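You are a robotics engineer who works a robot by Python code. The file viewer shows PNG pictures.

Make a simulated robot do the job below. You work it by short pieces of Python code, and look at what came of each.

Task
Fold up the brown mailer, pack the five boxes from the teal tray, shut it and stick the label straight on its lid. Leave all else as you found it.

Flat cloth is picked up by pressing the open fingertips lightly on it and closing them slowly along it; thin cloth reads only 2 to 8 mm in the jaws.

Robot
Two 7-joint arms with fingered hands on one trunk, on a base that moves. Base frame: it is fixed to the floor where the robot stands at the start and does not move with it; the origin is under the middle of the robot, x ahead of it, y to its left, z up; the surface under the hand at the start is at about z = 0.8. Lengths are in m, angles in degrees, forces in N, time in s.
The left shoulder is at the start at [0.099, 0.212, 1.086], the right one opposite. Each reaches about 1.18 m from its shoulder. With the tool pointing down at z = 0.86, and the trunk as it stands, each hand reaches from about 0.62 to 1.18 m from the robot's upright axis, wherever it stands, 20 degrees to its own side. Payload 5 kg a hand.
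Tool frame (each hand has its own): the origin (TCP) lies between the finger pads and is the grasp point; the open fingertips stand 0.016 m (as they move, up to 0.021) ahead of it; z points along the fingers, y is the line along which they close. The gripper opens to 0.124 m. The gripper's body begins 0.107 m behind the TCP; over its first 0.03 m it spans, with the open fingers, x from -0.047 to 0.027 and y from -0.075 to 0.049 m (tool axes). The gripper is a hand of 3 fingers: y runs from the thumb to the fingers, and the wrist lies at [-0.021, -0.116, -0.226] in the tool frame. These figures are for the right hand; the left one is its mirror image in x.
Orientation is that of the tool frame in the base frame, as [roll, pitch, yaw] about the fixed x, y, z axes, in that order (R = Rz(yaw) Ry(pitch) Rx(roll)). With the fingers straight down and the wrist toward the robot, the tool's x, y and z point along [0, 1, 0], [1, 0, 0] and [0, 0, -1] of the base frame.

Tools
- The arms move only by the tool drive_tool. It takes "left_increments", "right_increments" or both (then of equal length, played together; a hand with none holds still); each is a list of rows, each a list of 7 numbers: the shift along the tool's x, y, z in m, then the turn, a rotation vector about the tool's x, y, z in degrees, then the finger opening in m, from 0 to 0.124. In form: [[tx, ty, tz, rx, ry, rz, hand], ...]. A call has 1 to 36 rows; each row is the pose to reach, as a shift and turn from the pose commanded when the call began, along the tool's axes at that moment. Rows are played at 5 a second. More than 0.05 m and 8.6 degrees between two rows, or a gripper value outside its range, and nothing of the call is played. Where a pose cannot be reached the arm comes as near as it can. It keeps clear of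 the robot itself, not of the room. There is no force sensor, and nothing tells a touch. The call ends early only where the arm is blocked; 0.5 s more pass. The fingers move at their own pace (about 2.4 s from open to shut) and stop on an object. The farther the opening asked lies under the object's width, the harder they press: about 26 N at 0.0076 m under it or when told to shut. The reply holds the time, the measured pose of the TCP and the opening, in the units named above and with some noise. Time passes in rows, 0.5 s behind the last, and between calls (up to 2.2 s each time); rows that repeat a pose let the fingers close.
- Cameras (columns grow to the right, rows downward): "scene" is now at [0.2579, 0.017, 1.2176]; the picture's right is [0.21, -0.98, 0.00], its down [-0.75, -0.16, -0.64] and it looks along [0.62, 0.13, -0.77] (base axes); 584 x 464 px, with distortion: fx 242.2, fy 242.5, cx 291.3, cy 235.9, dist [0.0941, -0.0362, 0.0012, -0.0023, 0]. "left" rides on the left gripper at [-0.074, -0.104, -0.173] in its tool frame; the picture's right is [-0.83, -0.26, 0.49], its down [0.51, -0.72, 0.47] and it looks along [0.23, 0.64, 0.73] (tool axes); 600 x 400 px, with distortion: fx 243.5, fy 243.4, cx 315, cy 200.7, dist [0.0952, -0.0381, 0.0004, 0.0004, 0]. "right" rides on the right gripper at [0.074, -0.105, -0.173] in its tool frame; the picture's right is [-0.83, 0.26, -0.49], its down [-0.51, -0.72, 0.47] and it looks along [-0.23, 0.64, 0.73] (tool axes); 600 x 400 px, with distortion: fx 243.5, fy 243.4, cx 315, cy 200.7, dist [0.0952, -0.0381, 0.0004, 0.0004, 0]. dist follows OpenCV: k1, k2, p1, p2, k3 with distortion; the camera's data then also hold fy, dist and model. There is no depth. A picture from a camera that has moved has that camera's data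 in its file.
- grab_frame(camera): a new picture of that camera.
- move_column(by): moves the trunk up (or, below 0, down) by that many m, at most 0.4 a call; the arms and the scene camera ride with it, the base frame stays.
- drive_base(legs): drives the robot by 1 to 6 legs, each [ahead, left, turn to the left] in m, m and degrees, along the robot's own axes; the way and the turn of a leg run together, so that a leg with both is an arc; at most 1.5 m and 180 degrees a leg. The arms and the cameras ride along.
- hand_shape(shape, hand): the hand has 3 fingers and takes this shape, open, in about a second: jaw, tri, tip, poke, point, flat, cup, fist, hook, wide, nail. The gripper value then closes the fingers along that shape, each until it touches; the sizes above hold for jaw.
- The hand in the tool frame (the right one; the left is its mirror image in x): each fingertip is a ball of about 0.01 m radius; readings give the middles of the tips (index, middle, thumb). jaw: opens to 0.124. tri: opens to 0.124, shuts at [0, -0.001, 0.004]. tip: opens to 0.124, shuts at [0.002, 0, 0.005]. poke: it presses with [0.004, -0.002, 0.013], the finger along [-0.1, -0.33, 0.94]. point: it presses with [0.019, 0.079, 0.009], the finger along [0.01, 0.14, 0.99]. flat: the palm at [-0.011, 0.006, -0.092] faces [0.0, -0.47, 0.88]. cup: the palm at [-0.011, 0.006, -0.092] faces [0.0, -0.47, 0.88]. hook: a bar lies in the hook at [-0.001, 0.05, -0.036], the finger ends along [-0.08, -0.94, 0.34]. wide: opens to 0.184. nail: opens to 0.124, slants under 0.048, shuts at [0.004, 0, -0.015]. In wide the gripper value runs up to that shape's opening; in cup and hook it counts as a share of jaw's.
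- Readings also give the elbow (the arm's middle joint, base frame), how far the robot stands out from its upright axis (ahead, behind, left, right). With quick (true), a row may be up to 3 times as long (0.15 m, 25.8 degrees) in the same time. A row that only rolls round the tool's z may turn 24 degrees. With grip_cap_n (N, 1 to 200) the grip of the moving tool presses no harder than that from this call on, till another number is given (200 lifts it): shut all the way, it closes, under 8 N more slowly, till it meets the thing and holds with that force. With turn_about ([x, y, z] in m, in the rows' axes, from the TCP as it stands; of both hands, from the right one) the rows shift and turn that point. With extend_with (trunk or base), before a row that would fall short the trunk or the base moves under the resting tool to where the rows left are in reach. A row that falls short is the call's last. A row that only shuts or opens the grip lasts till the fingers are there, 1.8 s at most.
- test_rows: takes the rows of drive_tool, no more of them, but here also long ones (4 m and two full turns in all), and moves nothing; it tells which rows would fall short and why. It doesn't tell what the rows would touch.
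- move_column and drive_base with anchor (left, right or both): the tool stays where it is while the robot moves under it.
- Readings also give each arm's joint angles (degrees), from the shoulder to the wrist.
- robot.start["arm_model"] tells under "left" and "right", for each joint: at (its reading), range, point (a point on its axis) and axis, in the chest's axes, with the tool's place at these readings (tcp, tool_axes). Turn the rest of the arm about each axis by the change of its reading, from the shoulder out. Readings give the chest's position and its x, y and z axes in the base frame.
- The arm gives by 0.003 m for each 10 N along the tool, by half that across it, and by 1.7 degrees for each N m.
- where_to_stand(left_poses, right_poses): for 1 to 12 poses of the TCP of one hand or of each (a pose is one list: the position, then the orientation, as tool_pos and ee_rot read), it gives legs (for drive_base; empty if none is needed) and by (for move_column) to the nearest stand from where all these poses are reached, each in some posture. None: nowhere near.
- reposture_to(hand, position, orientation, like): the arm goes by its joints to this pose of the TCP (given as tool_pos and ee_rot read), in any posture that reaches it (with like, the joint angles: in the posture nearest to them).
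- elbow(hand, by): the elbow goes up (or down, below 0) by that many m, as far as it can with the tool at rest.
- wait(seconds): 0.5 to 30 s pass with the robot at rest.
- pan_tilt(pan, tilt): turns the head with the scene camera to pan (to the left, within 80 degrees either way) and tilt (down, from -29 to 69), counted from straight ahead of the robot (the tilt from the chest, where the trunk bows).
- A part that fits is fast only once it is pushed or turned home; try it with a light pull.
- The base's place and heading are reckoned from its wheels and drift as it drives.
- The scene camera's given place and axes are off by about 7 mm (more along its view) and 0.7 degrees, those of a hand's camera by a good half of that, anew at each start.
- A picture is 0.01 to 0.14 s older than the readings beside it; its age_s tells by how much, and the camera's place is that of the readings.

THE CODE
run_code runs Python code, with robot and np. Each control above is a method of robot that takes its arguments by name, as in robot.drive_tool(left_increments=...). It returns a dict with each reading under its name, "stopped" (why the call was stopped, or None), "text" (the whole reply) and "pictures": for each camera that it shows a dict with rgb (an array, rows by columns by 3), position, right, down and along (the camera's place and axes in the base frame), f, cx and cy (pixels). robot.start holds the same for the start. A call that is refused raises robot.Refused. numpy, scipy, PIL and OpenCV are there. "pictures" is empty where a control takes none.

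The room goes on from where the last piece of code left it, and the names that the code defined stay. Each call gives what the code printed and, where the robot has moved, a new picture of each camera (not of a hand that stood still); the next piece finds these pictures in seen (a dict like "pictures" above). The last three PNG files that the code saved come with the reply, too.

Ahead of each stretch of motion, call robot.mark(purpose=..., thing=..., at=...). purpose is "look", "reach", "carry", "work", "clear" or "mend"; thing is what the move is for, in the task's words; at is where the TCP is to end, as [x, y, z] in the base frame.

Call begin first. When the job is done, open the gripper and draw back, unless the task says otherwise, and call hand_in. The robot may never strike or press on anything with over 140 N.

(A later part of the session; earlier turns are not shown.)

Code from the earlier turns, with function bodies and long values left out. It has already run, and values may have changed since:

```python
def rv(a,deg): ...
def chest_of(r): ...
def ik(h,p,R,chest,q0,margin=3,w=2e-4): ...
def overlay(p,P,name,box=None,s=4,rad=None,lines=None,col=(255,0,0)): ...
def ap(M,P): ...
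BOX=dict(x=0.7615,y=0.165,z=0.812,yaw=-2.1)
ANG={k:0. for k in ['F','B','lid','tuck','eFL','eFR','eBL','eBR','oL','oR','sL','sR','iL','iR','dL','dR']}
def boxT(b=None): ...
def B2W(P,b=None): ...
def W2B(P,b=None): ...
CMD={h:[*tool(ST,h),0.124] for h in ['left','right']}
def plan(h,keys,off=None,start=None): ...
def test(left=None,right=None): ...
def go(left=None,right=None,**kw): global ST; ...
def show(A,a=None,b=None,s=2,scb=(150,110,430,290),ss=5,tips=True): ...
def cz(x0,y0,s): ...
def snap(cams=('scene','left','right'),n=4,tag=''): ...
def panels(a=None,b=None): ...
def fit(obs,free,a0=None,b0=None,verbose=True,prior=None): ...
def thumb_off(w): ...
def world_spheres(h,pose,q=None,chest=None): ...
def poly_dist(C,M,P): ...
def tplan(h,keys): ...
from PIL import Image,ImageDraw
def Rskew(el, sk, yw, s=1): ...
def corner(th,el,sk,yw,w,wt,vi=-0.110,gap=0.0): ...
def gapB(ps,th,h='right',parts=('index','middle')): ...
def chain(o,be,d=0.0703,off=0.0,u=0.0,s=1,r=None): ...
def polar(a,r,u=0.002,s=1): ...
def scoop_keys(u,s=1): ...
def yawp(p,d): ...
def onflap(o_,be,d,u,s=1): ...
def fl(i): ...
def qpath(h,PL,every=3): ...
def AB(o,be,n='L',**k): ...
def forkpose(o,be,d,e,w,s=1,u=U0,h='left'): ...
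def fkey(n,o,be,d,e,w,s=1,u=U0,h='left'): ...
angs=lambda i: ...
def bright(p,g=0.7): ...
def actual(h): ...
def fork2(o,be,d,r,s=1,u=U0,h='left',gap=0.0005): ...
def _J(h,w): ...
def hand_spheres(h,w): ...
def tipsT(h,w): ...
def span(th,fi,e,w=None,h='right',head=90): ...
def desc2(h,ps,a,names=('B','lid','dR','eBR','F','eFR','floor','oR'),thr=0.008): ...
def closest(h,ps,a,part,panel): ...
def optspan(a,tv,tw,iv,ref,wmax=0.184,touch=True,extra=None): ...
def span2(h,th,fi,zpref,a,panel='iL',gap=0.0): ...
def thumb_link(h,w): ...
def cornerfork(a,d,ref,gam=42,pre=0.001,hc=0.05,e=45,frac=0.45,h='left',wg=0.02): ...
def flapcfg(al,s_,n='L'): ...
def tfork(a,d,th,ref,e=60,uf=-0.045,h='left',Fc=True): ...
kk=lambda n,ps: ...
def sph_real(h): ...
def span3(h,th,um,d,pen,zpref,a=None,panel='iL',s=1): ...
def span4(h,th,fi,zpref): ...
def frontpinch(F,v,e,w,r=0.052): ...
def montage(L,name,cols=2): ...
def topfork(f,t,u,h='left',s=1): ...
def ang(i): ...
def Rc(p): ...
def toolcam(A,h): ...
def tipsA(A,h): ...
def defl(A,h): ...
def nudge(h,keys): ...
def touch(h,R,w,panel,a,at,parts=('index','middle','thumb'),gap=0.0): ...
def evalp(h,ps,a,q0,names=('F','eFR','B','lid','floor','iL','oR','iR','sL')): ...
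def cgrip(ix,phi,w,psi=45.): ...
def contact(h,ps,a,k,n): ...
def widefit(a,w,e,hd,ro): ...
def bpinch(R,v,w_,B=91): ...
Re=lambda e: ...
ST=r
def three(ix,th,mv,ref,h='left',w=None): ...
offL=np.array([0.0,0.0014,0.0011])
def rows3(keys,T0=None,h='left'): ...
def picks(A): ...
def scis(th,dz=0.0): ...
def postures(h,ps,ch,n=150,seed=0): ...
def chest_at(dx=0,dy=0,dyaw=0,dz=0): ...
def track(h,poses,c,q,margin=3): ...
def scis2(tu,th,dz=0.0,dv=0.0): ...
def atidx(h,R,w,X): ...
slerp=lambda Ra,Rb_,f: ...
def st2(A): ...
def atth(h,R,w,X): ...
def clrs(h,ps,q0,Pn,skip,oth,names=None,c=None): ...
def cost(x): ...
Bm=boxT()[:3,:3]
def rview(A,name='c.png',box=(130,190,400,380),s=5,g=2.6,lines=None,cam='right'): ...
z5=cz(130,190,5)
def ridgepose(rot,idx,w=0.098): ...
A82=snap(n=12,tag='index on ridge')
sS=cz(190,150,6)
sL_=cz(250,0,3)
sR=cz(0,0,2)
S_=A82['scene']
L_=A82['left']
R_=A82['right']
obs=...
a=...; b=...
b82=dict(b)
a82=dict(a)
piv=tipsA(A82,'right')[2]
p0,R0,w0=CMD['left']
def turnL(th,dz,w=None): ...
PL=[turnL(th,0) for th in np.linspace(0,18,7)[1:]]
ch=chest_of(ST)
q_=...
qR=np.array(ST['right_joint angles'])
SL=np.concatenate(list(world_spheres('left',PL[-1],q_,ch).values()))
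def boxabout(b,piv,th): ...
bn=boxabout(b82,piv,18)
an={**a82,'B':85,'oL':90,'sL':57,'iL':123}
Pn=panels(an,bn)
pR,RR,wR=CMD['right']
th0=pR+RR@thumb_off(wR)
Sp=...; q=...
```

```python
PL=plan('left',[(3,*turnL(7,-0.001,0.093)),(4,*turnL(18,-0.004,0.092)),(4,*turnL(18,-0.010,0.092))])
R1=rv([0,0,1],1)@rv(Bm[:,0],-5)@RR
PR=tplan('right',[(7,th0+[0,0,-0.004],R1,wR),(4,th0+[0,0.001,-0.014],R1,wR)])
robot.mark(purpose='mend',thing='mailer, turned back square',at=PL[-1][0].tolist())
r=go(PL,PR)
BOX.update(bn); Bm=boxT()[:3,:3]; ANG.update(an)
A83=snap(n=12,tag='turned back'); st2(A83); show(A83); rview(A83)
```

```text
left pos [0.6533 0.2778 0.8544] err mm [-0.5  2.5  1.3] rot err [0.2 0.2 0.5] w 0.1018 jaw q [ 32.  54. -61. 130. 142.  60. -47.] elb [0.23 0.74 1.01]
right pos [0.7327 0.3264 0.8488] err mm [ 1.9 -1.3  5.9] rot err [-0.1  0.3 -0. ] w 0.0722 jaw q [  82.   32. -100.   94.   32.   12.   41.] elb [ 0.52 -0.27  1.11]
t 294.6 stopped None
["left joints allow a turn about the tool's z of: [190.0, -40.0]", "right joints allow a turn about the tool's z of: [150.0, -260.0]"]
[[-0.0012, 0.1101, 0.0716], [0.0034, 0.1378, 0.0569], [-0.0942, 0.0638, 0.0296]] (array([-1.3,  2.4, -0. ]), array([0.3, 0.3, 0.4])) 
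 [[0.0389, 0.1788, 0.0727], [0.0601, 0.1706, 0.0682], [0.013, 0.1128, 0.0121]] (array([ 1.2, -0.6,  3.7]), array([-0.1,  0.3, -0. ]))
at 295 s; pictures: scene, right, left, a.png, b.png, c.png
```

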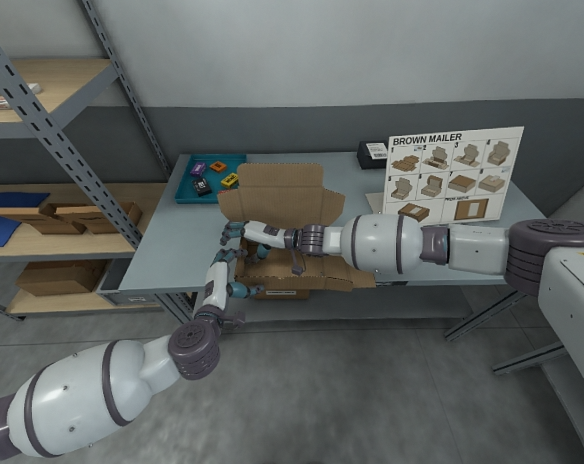

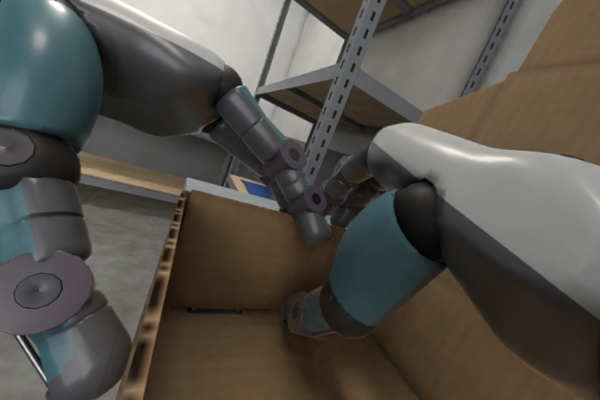

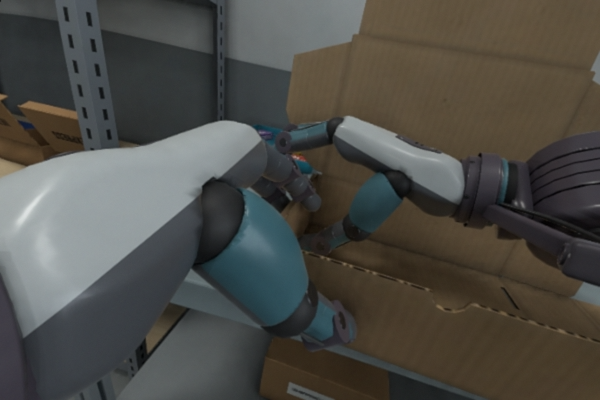

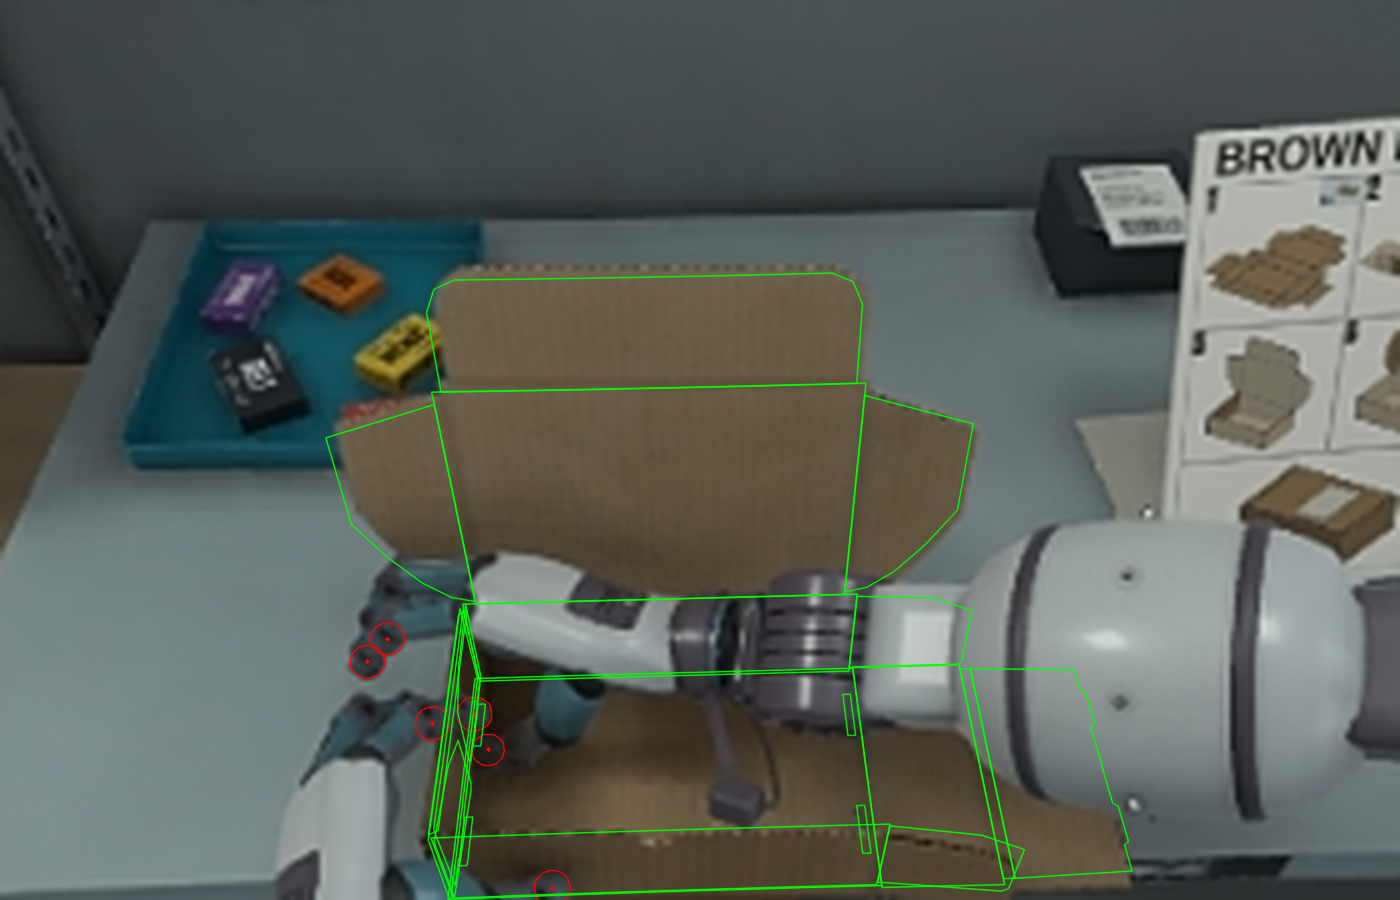

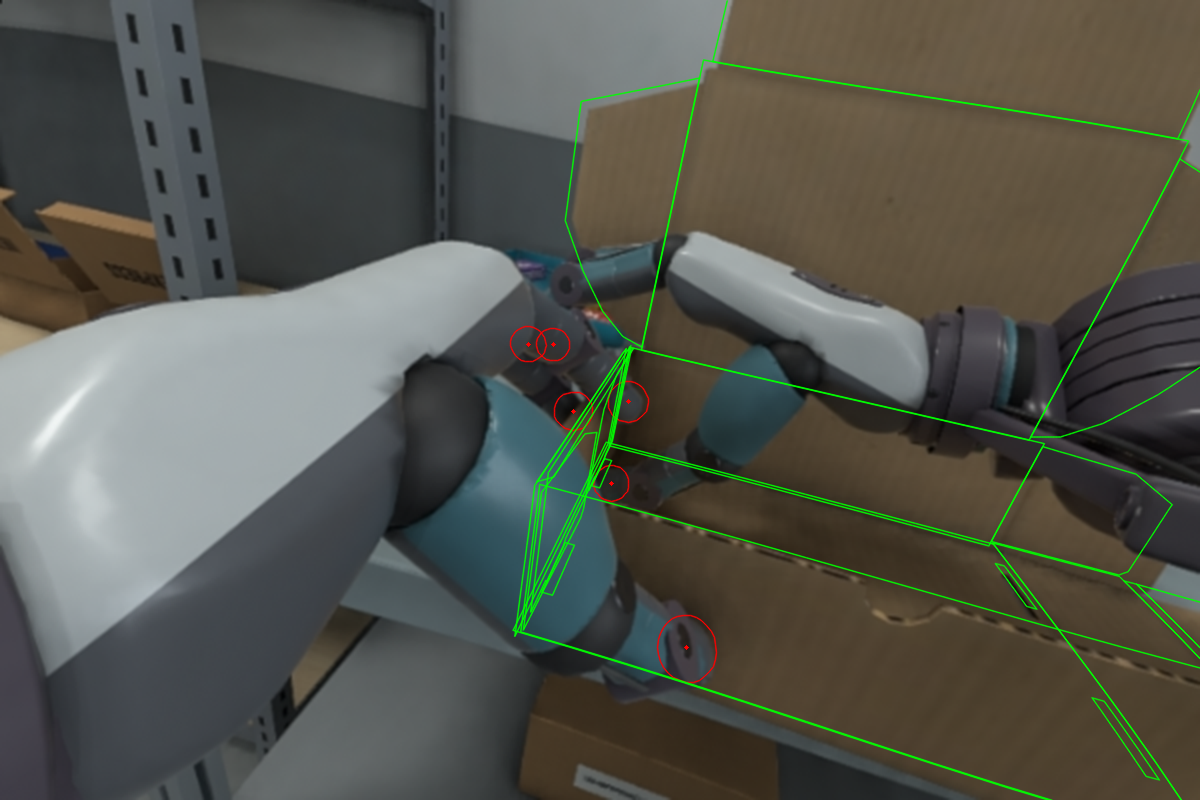

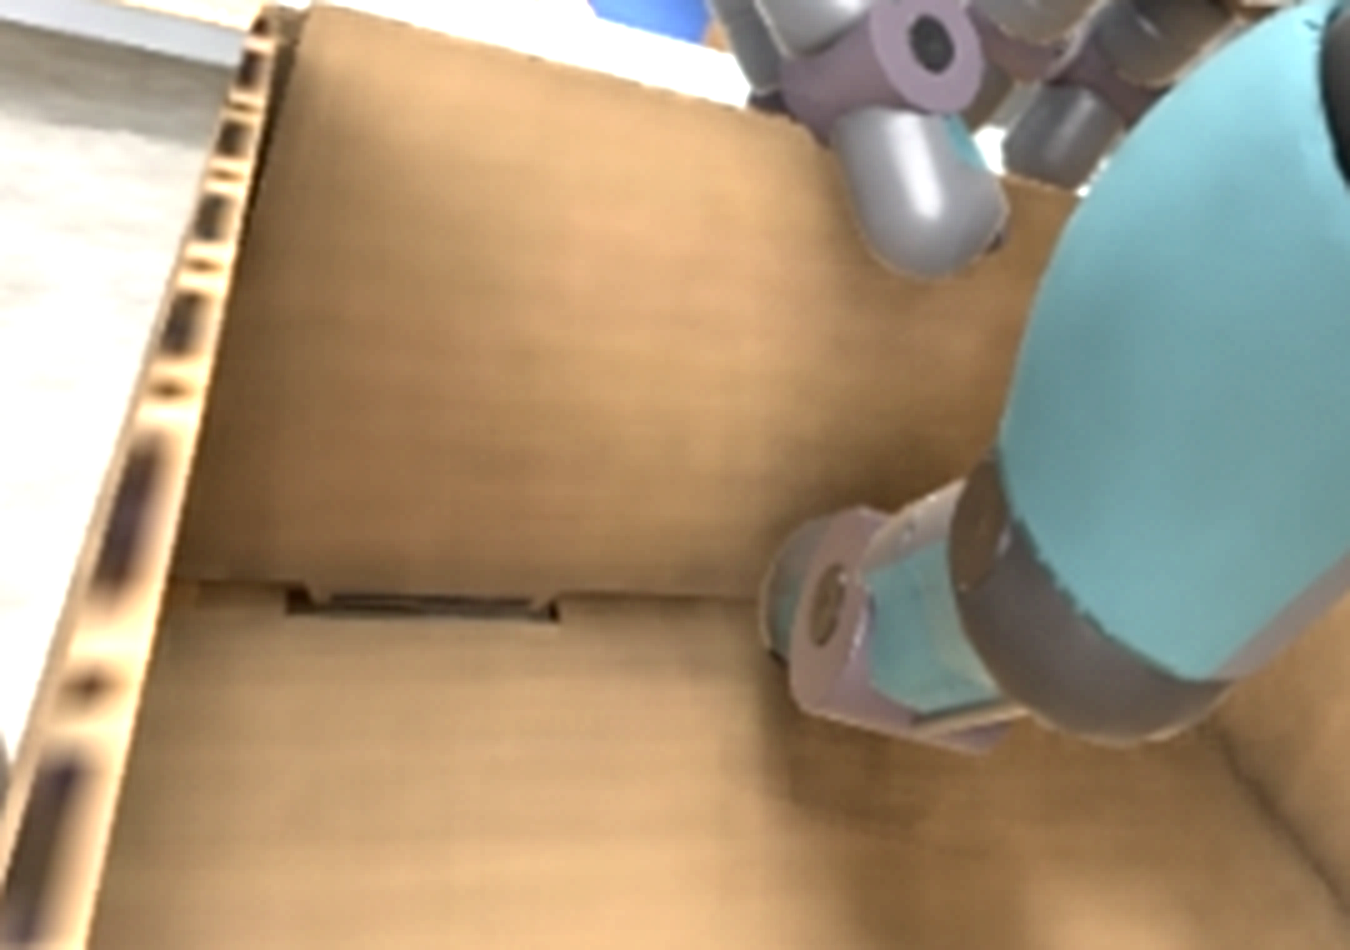

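```python
p0,R0,w0=CMD['left']; print('free tips now',W2B(tipsT('left',0.102)@R0.T+p0+offL).round(4).tolist())
def Lidx(idx,R=None,w=0.102):
    R=R0 if R is None else R; return [B2W(idx)-R@tipsT('left',w)[0]-offL,R,w]
K1=Lidx((-0.001,0.1195,0.089)); print('target',W2B(tipsT('left',0.102)@R0.T+K1[0]+offL).round(4).tolist())
PL=plan('left',[(2,*Lidx((-0.001,0.1125,0.076))),(4,*K1)])
PR=nudge('right',[(2,(0,0,-0.002)),(4,(0,0,-0.002))])
robot.mark(purpose='work',thing='top of the left inner wall',at=PL[-1][0].tolist())
r=go(PL,PR)
A84=snap(n=12,tag='climb'); st2(A84); show(A84); rview(A84,box=(130,170,400,350))
```

```text
free tips now [[0.0032, 0.1135, 0.0747], [0.0001, 0.1305, 0.0573], [-0.0975, 0.0616, 0.0293]]
target [[-0.001, 0.1195, 0.089], [-0.004, 0.1366, 0.0717], [-0.1017, 0.0676, 0.0436]]
left pos [0.65   0.2853 0.8658] err mm [ 0.5  4.1 -1.7] rot err [-0.   0.6  0.9] w 0.0998 jaw q [ 32.  55. -60. 132. 144.  61. -48.] elb [0.23 0.75 1.02]
right pos [0.7316 0.3287 0.8494] err mm [0.8 1.  8.5] rot err [-0.3  0.4 -0.1] w 0.0744 jaw q [  83.   32. -100.   94.   32.   12.   42.] elb [ 0.52 -0.28  1.11]
t 296.3 stopped None
["left joints allow a turn about the tool's z of: [300.0, -30.0]", "right joints allow a turn about the tool's z of: [160.0, -260.0]"]
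[[-0.0039, 0.1236, 0.0863], [-0.0082, 0.1395, 0.0694], [-0.1048, 0.0687, 0.0411]] (array([-2.3,  3.7, -1.4]), array([0. , 0.6, 0.9])) 
 [[0.0397, 0.1778, 0.0746], [0.0609, 0.1696, 0.07], [0.0128, 0.1118, 0.0119]] (array([ 1.9, -1.7,  7.7]), array([-0.2,  0.6, -0. ]))
at 297 s; pictures: scene, left, a.png, b.png, c.png
```

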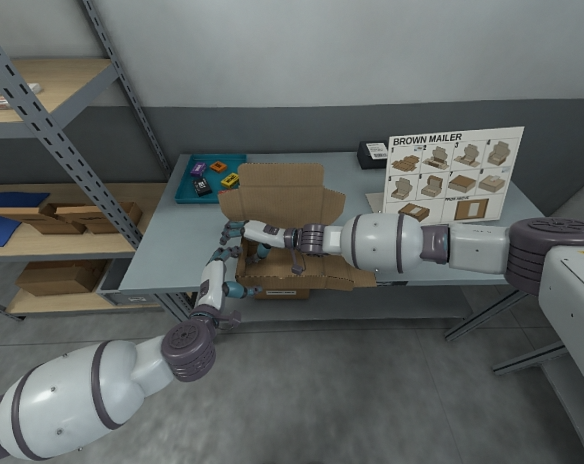

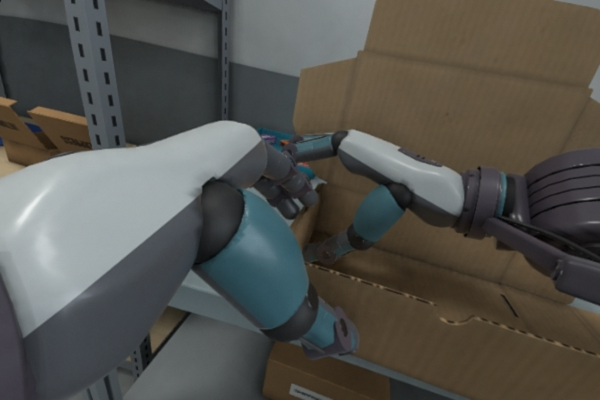

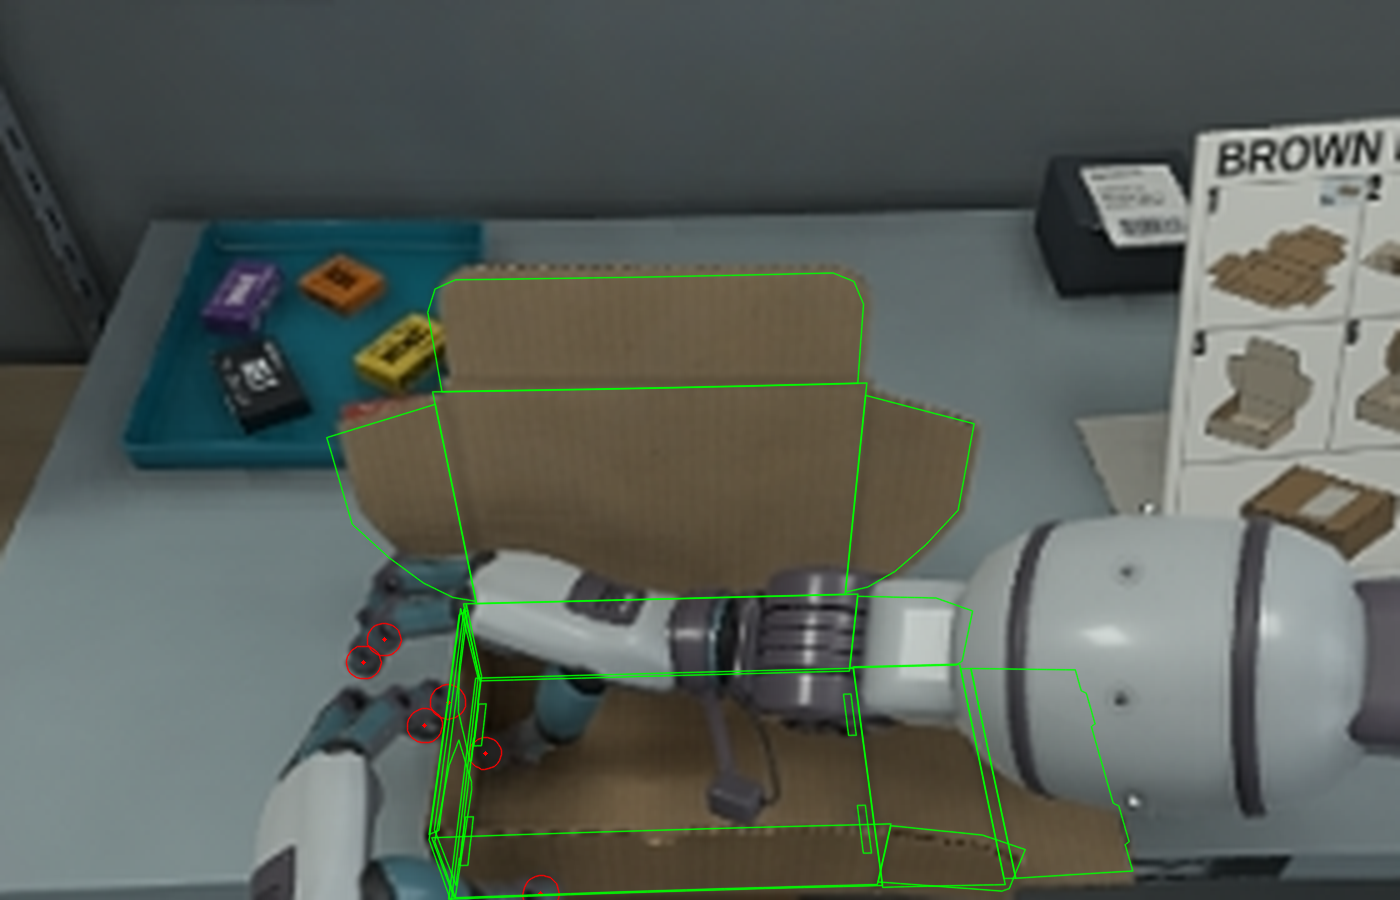

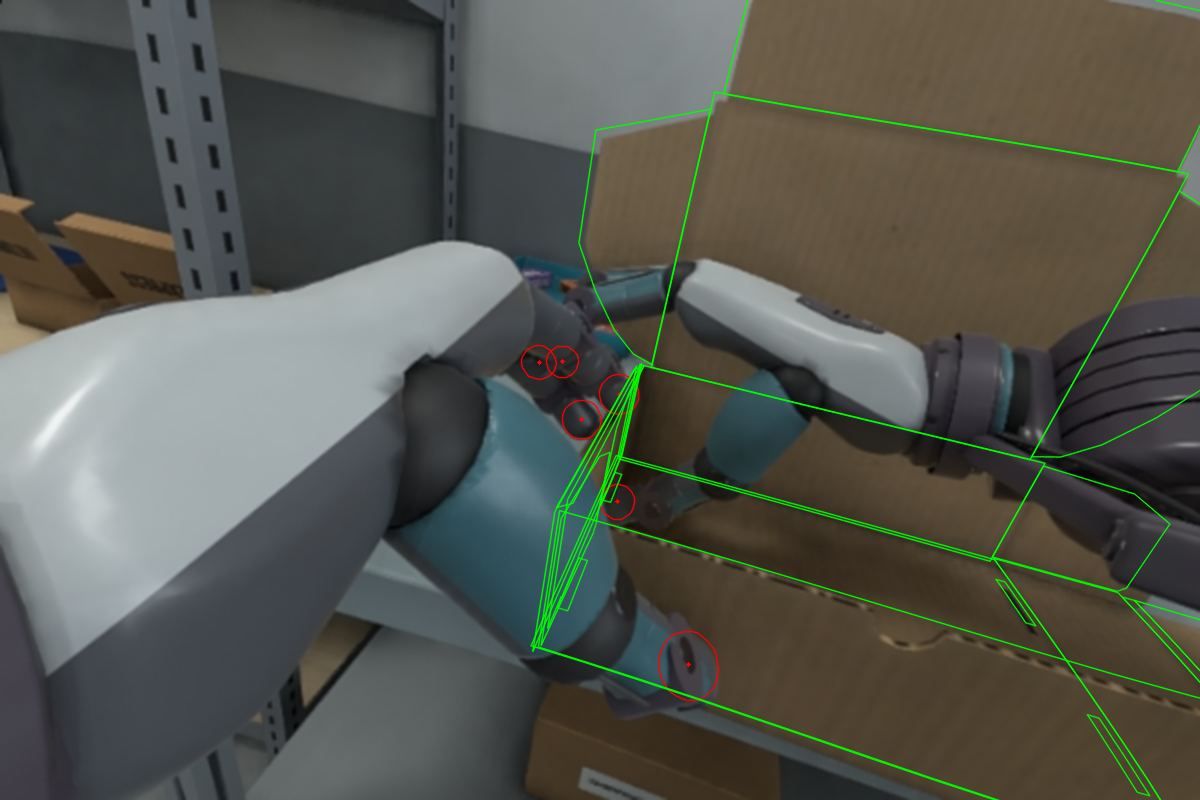

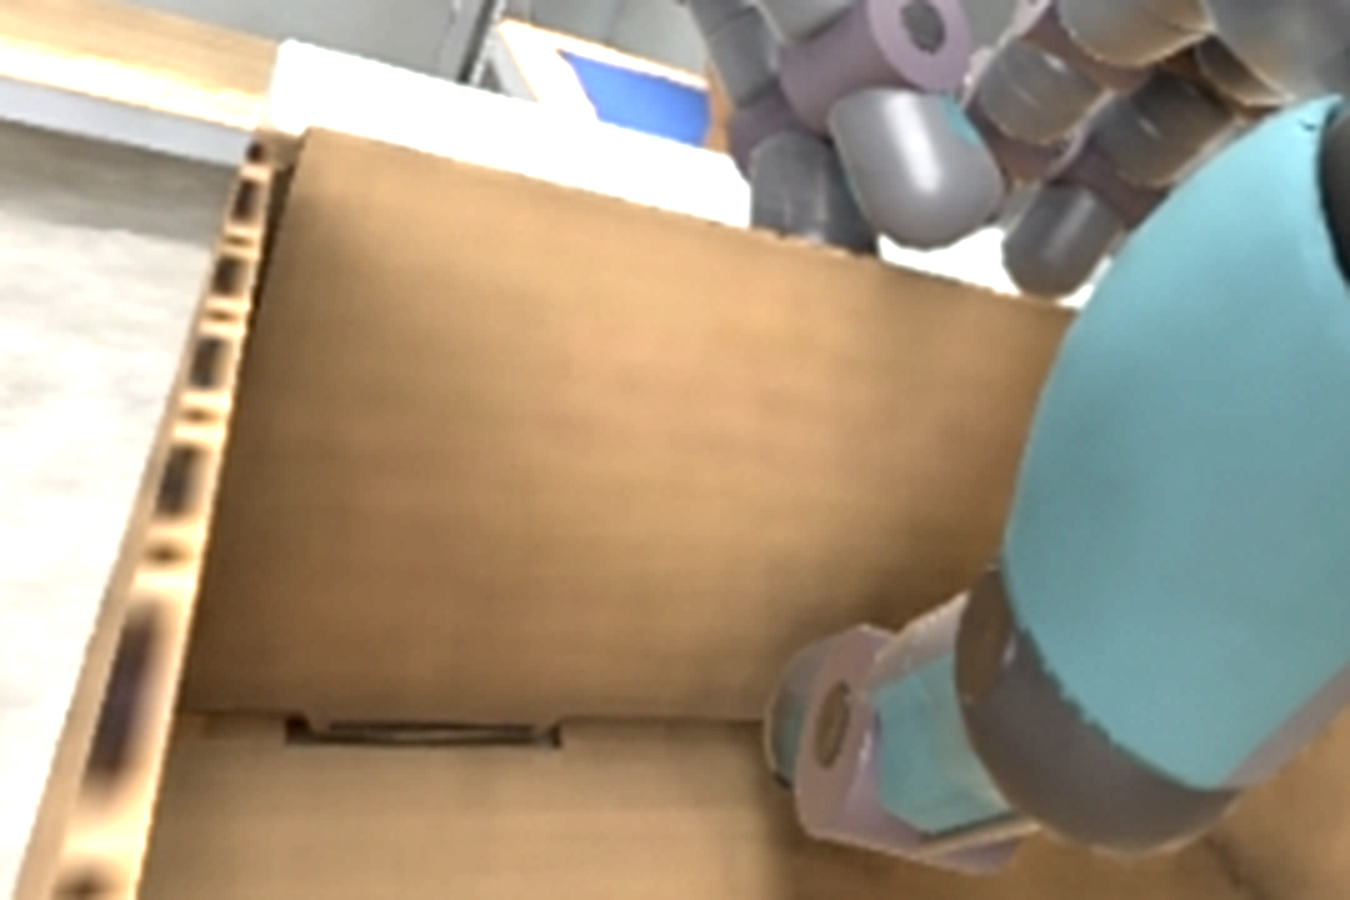

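```python
p0,R0,w0=CMD['left']; m0=p0+R0@tipsT('left',w0)[1]
def Lmid(d,rot):
    R=rv(Bm[:,0],rot+1e-9)@R0; return [m0+Bm@np.array(d)-R@tipsT('left',w0)[1],R,w0]
PL=plan('left',[(2,*Lmid((0,0.001,-0.001),7)),(5,*Lmid((0,0.001,-0.0125),7))])
robot.mark(purpose='work',thing='top of the left inner wall',at=PL[-1][0].tolist())
r=go(PL)
A85=snap(n=12,tag='press top'); st2(A85); show(A85); rview(A85,box=(130,170,400,350))
```

```text
left pos [0.6494 0.285  0.8569] err mm [-0.1  1.8  6.5] rot err [ 0.3 -1.1  0.7] w 0.1021 jaw q [ 32.  54. -62. 131. 141.  64. -54.] elb [0.23 0.74 1.01]
right pos [0.732  0.3267 0.8507] err mm [ 1.2 -1.   9.8] rot err [-0.3  0.3  0. ] w 0.0776 jaw q [  83.   32. -100.   94.   32.   12.   42.] elb [ 0.53 -0.28  1.11]
t 298.5 stopped None
["left joints allow a turn about the tool's z of: [160.0, -110.0]"]
[[-0.0027, 0.1178, 0.0815], [-0.0076, 0.1366, 0.065], [-0.1046, 0.0711, 0.026]] (array([-2.7,  0.9,  5.6]), array([ 0.2, -1.1,  0.6])) 
 [[0.0383, 0.1774, 0.0745], [0.0595, 0.1692, 0.07], [0.0138, 0.1105, 0.0119]] (array([ 0.6, -2.1,  7.6]), array([-0.2,  0.4, -0.1]))
at 298 s; pictures: scene, right, left, a.png, b.png, c.png
```

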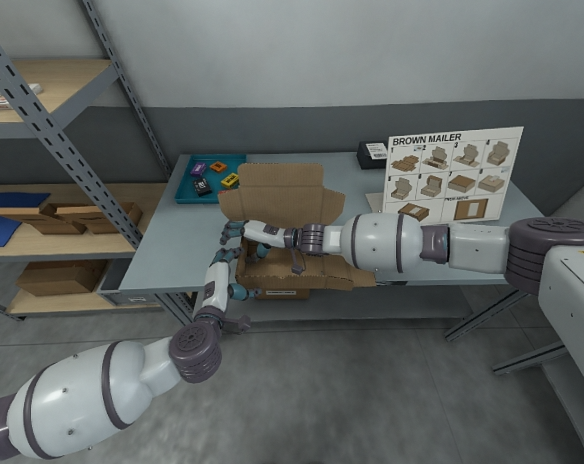

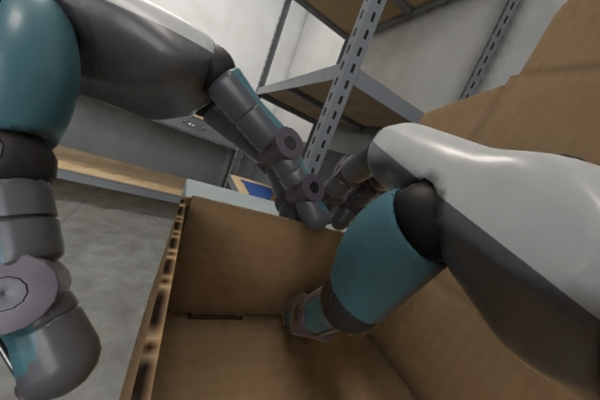

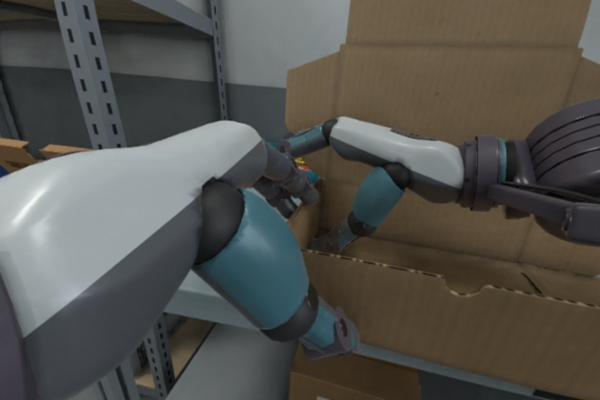

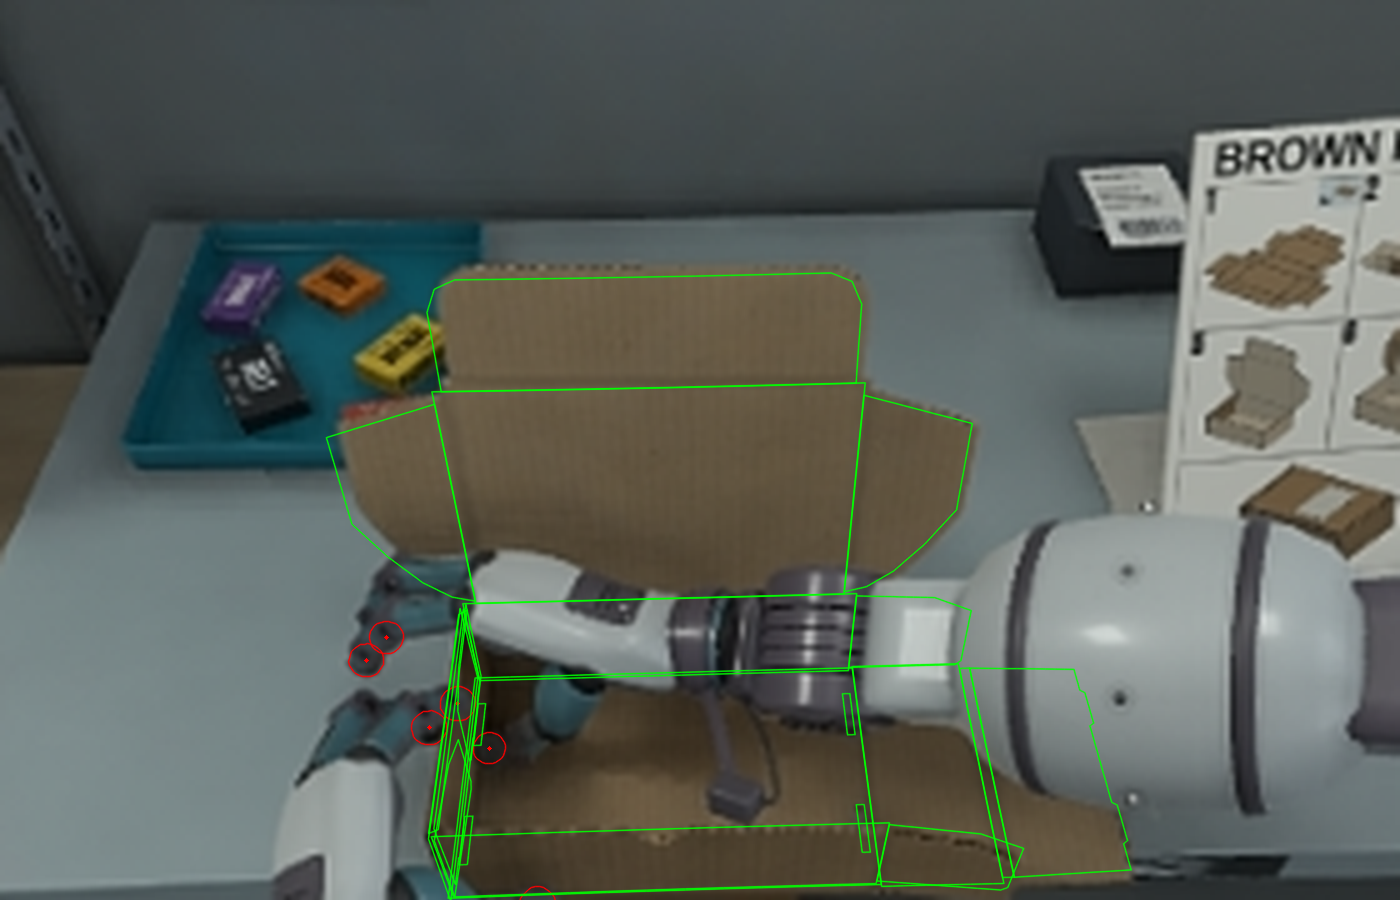

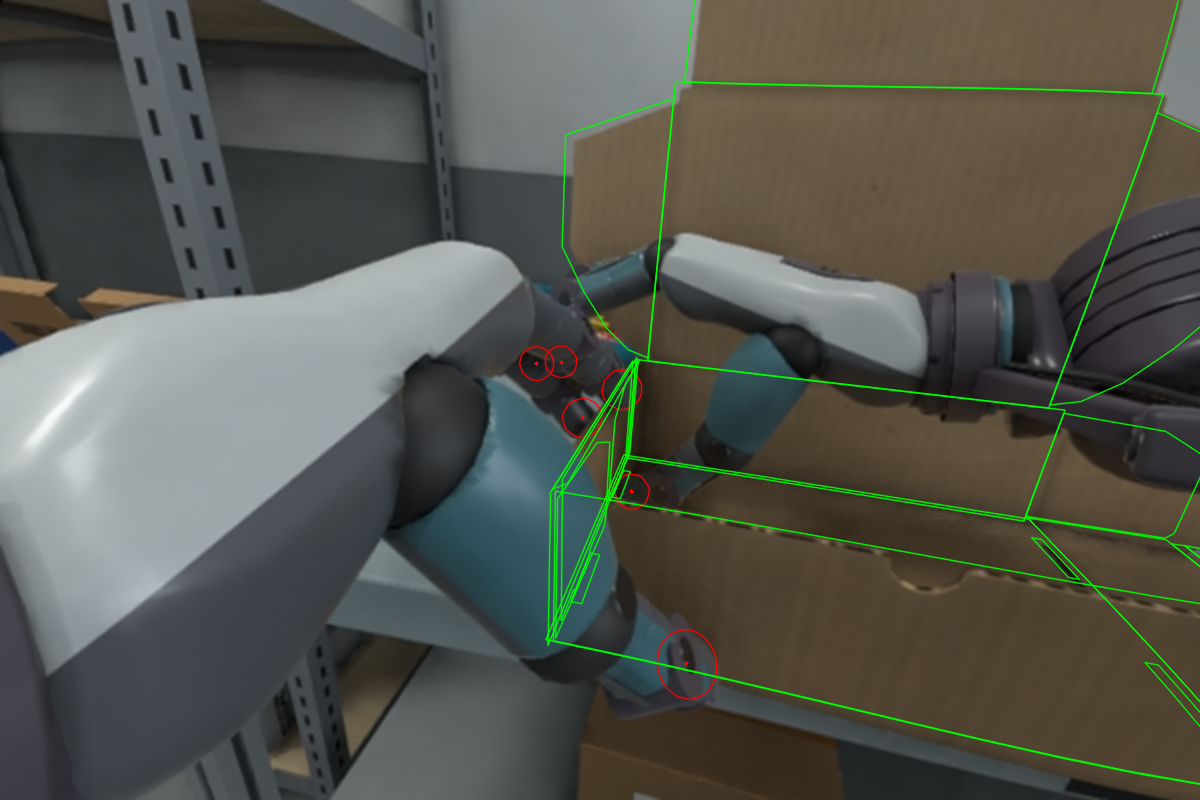

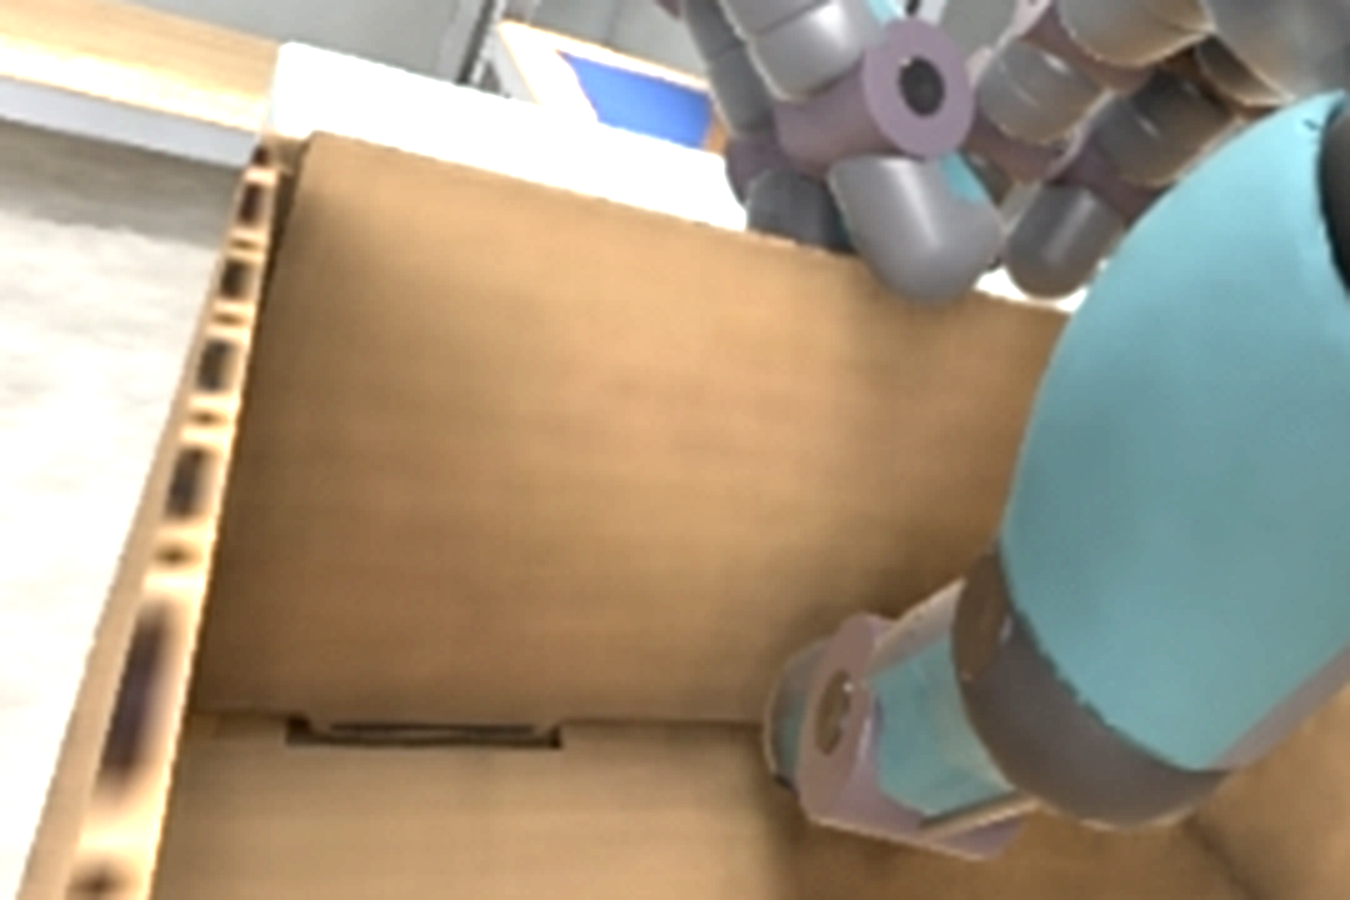

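```python
PL=nudge('left',[(4,(0,0.001,-0.008))])
robot.mark(purpose='work',thing='top of the left inner wall',at=PL[-1][0].tolist())
r=go(PL); print(r['text'])
A86=snap(n=12,tag='press top more'); st2(A86); rview(A86,box=(130,170,400,350))
ims=[np.clip(overlay(A['right'],None,None,(170,295,290,335),11).astype(float)*3,0,255).astype(np.uint8) for A in (A84,A85,A86)]
Image.fromarray(np.concatenate(ims)).save('b.png')
```

```text
left pos [0.6474 0.2852 0.854 ] err mm [-2.   1.  11.6] rot err [ 0.6 -2.5  0.2] w 0.1017 jaw q [ 32.  54. -62. 130. 139.  63. -53.] elb [0.23 0.74 1.01]
right pos [0.732  0.3272 0.8503] err mm [ 1.2 -0.5  9.4] rot err [-0.   0.2  0.1] w 0.0744 jaw q [  82.   32. -100.   94.   32.   12.   41.] elb [ 0.53 -0.27  1.11]
t 299.8 stopped None
["left joints allow a turn about the tool's z of: [160.0, -110.0]"]
time_s: 299.8
left_tool_pos: [0.6474, 0.2852, 0.854]
left_ee_rot: [147.3, 37.5, 98.9]
left_width: 0.1017
left_shape: jaw
left_fingertips: [[-0.0103, 0.0641, 0.0044], [0.0158, 0.0618, 0.0052], [0.0001, -0.0623, 0.003]]
left_joint angles: [31.7, 53.8, -62.1, 129.9, 139.0, 63.1, -52.9]
left_elbow: [0.2303, 0.7377, 1.0092]
right_tool_pos: [0.732, 0.3272, 0.8503]
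right_ee_rot: [138.2, -11.1, 163.0]
right_width: 0.0744
right_shape: jaw
right_fingertips: [[0.0087, 0.0472, 0.005], [-0.0145, 0.0464, 0.0043], [-0.001, -0.0478, 0.0034]]
right_joint angles: [82.4, 32.3, -99.5, 94.1, 31.6, 11.7, 41.4]
right_elbow: [0.5262, -0.2747, 1.1067]
left joints allow a turn about the tool's z of: [160.0, -110.0]
trunk travel left (down, up): [-0.497, 0.067]
robot x, y, heading: [0.1011, 0.1593, 0.2]
stands out: [0.683, 0.26, 0.666, 0.523]
chest position: [0.1306, 0.1603, 1.3156]
chest axes: [[0.9404, 0.0001, -0.34], [0.0001, 1.0, 0.0008], [0.34, -0.0008, 0.9404]]
head pan, tilt: [0.0, 50.4]
[[-0.0015, 0.1188, 0.0809], [-0.0055, 0.138, 0.0635], [-0.1035, 0.0724, 0.0214]] (array([-2. ,  0.5, 10.4]), array([ 0.6, -2.4,  0.1])) 
 [[0.0376, 0.1792, 0.0753], [0.0588, 0.171, 0.0708], [0.0126, 0.1117, 0.0126]] (array([ 0. , -0.3,  8.3]), array([-0.1,  0.2,  0. ]))
at 300 s; pictures: scene, right, left, c.png, b.png
```

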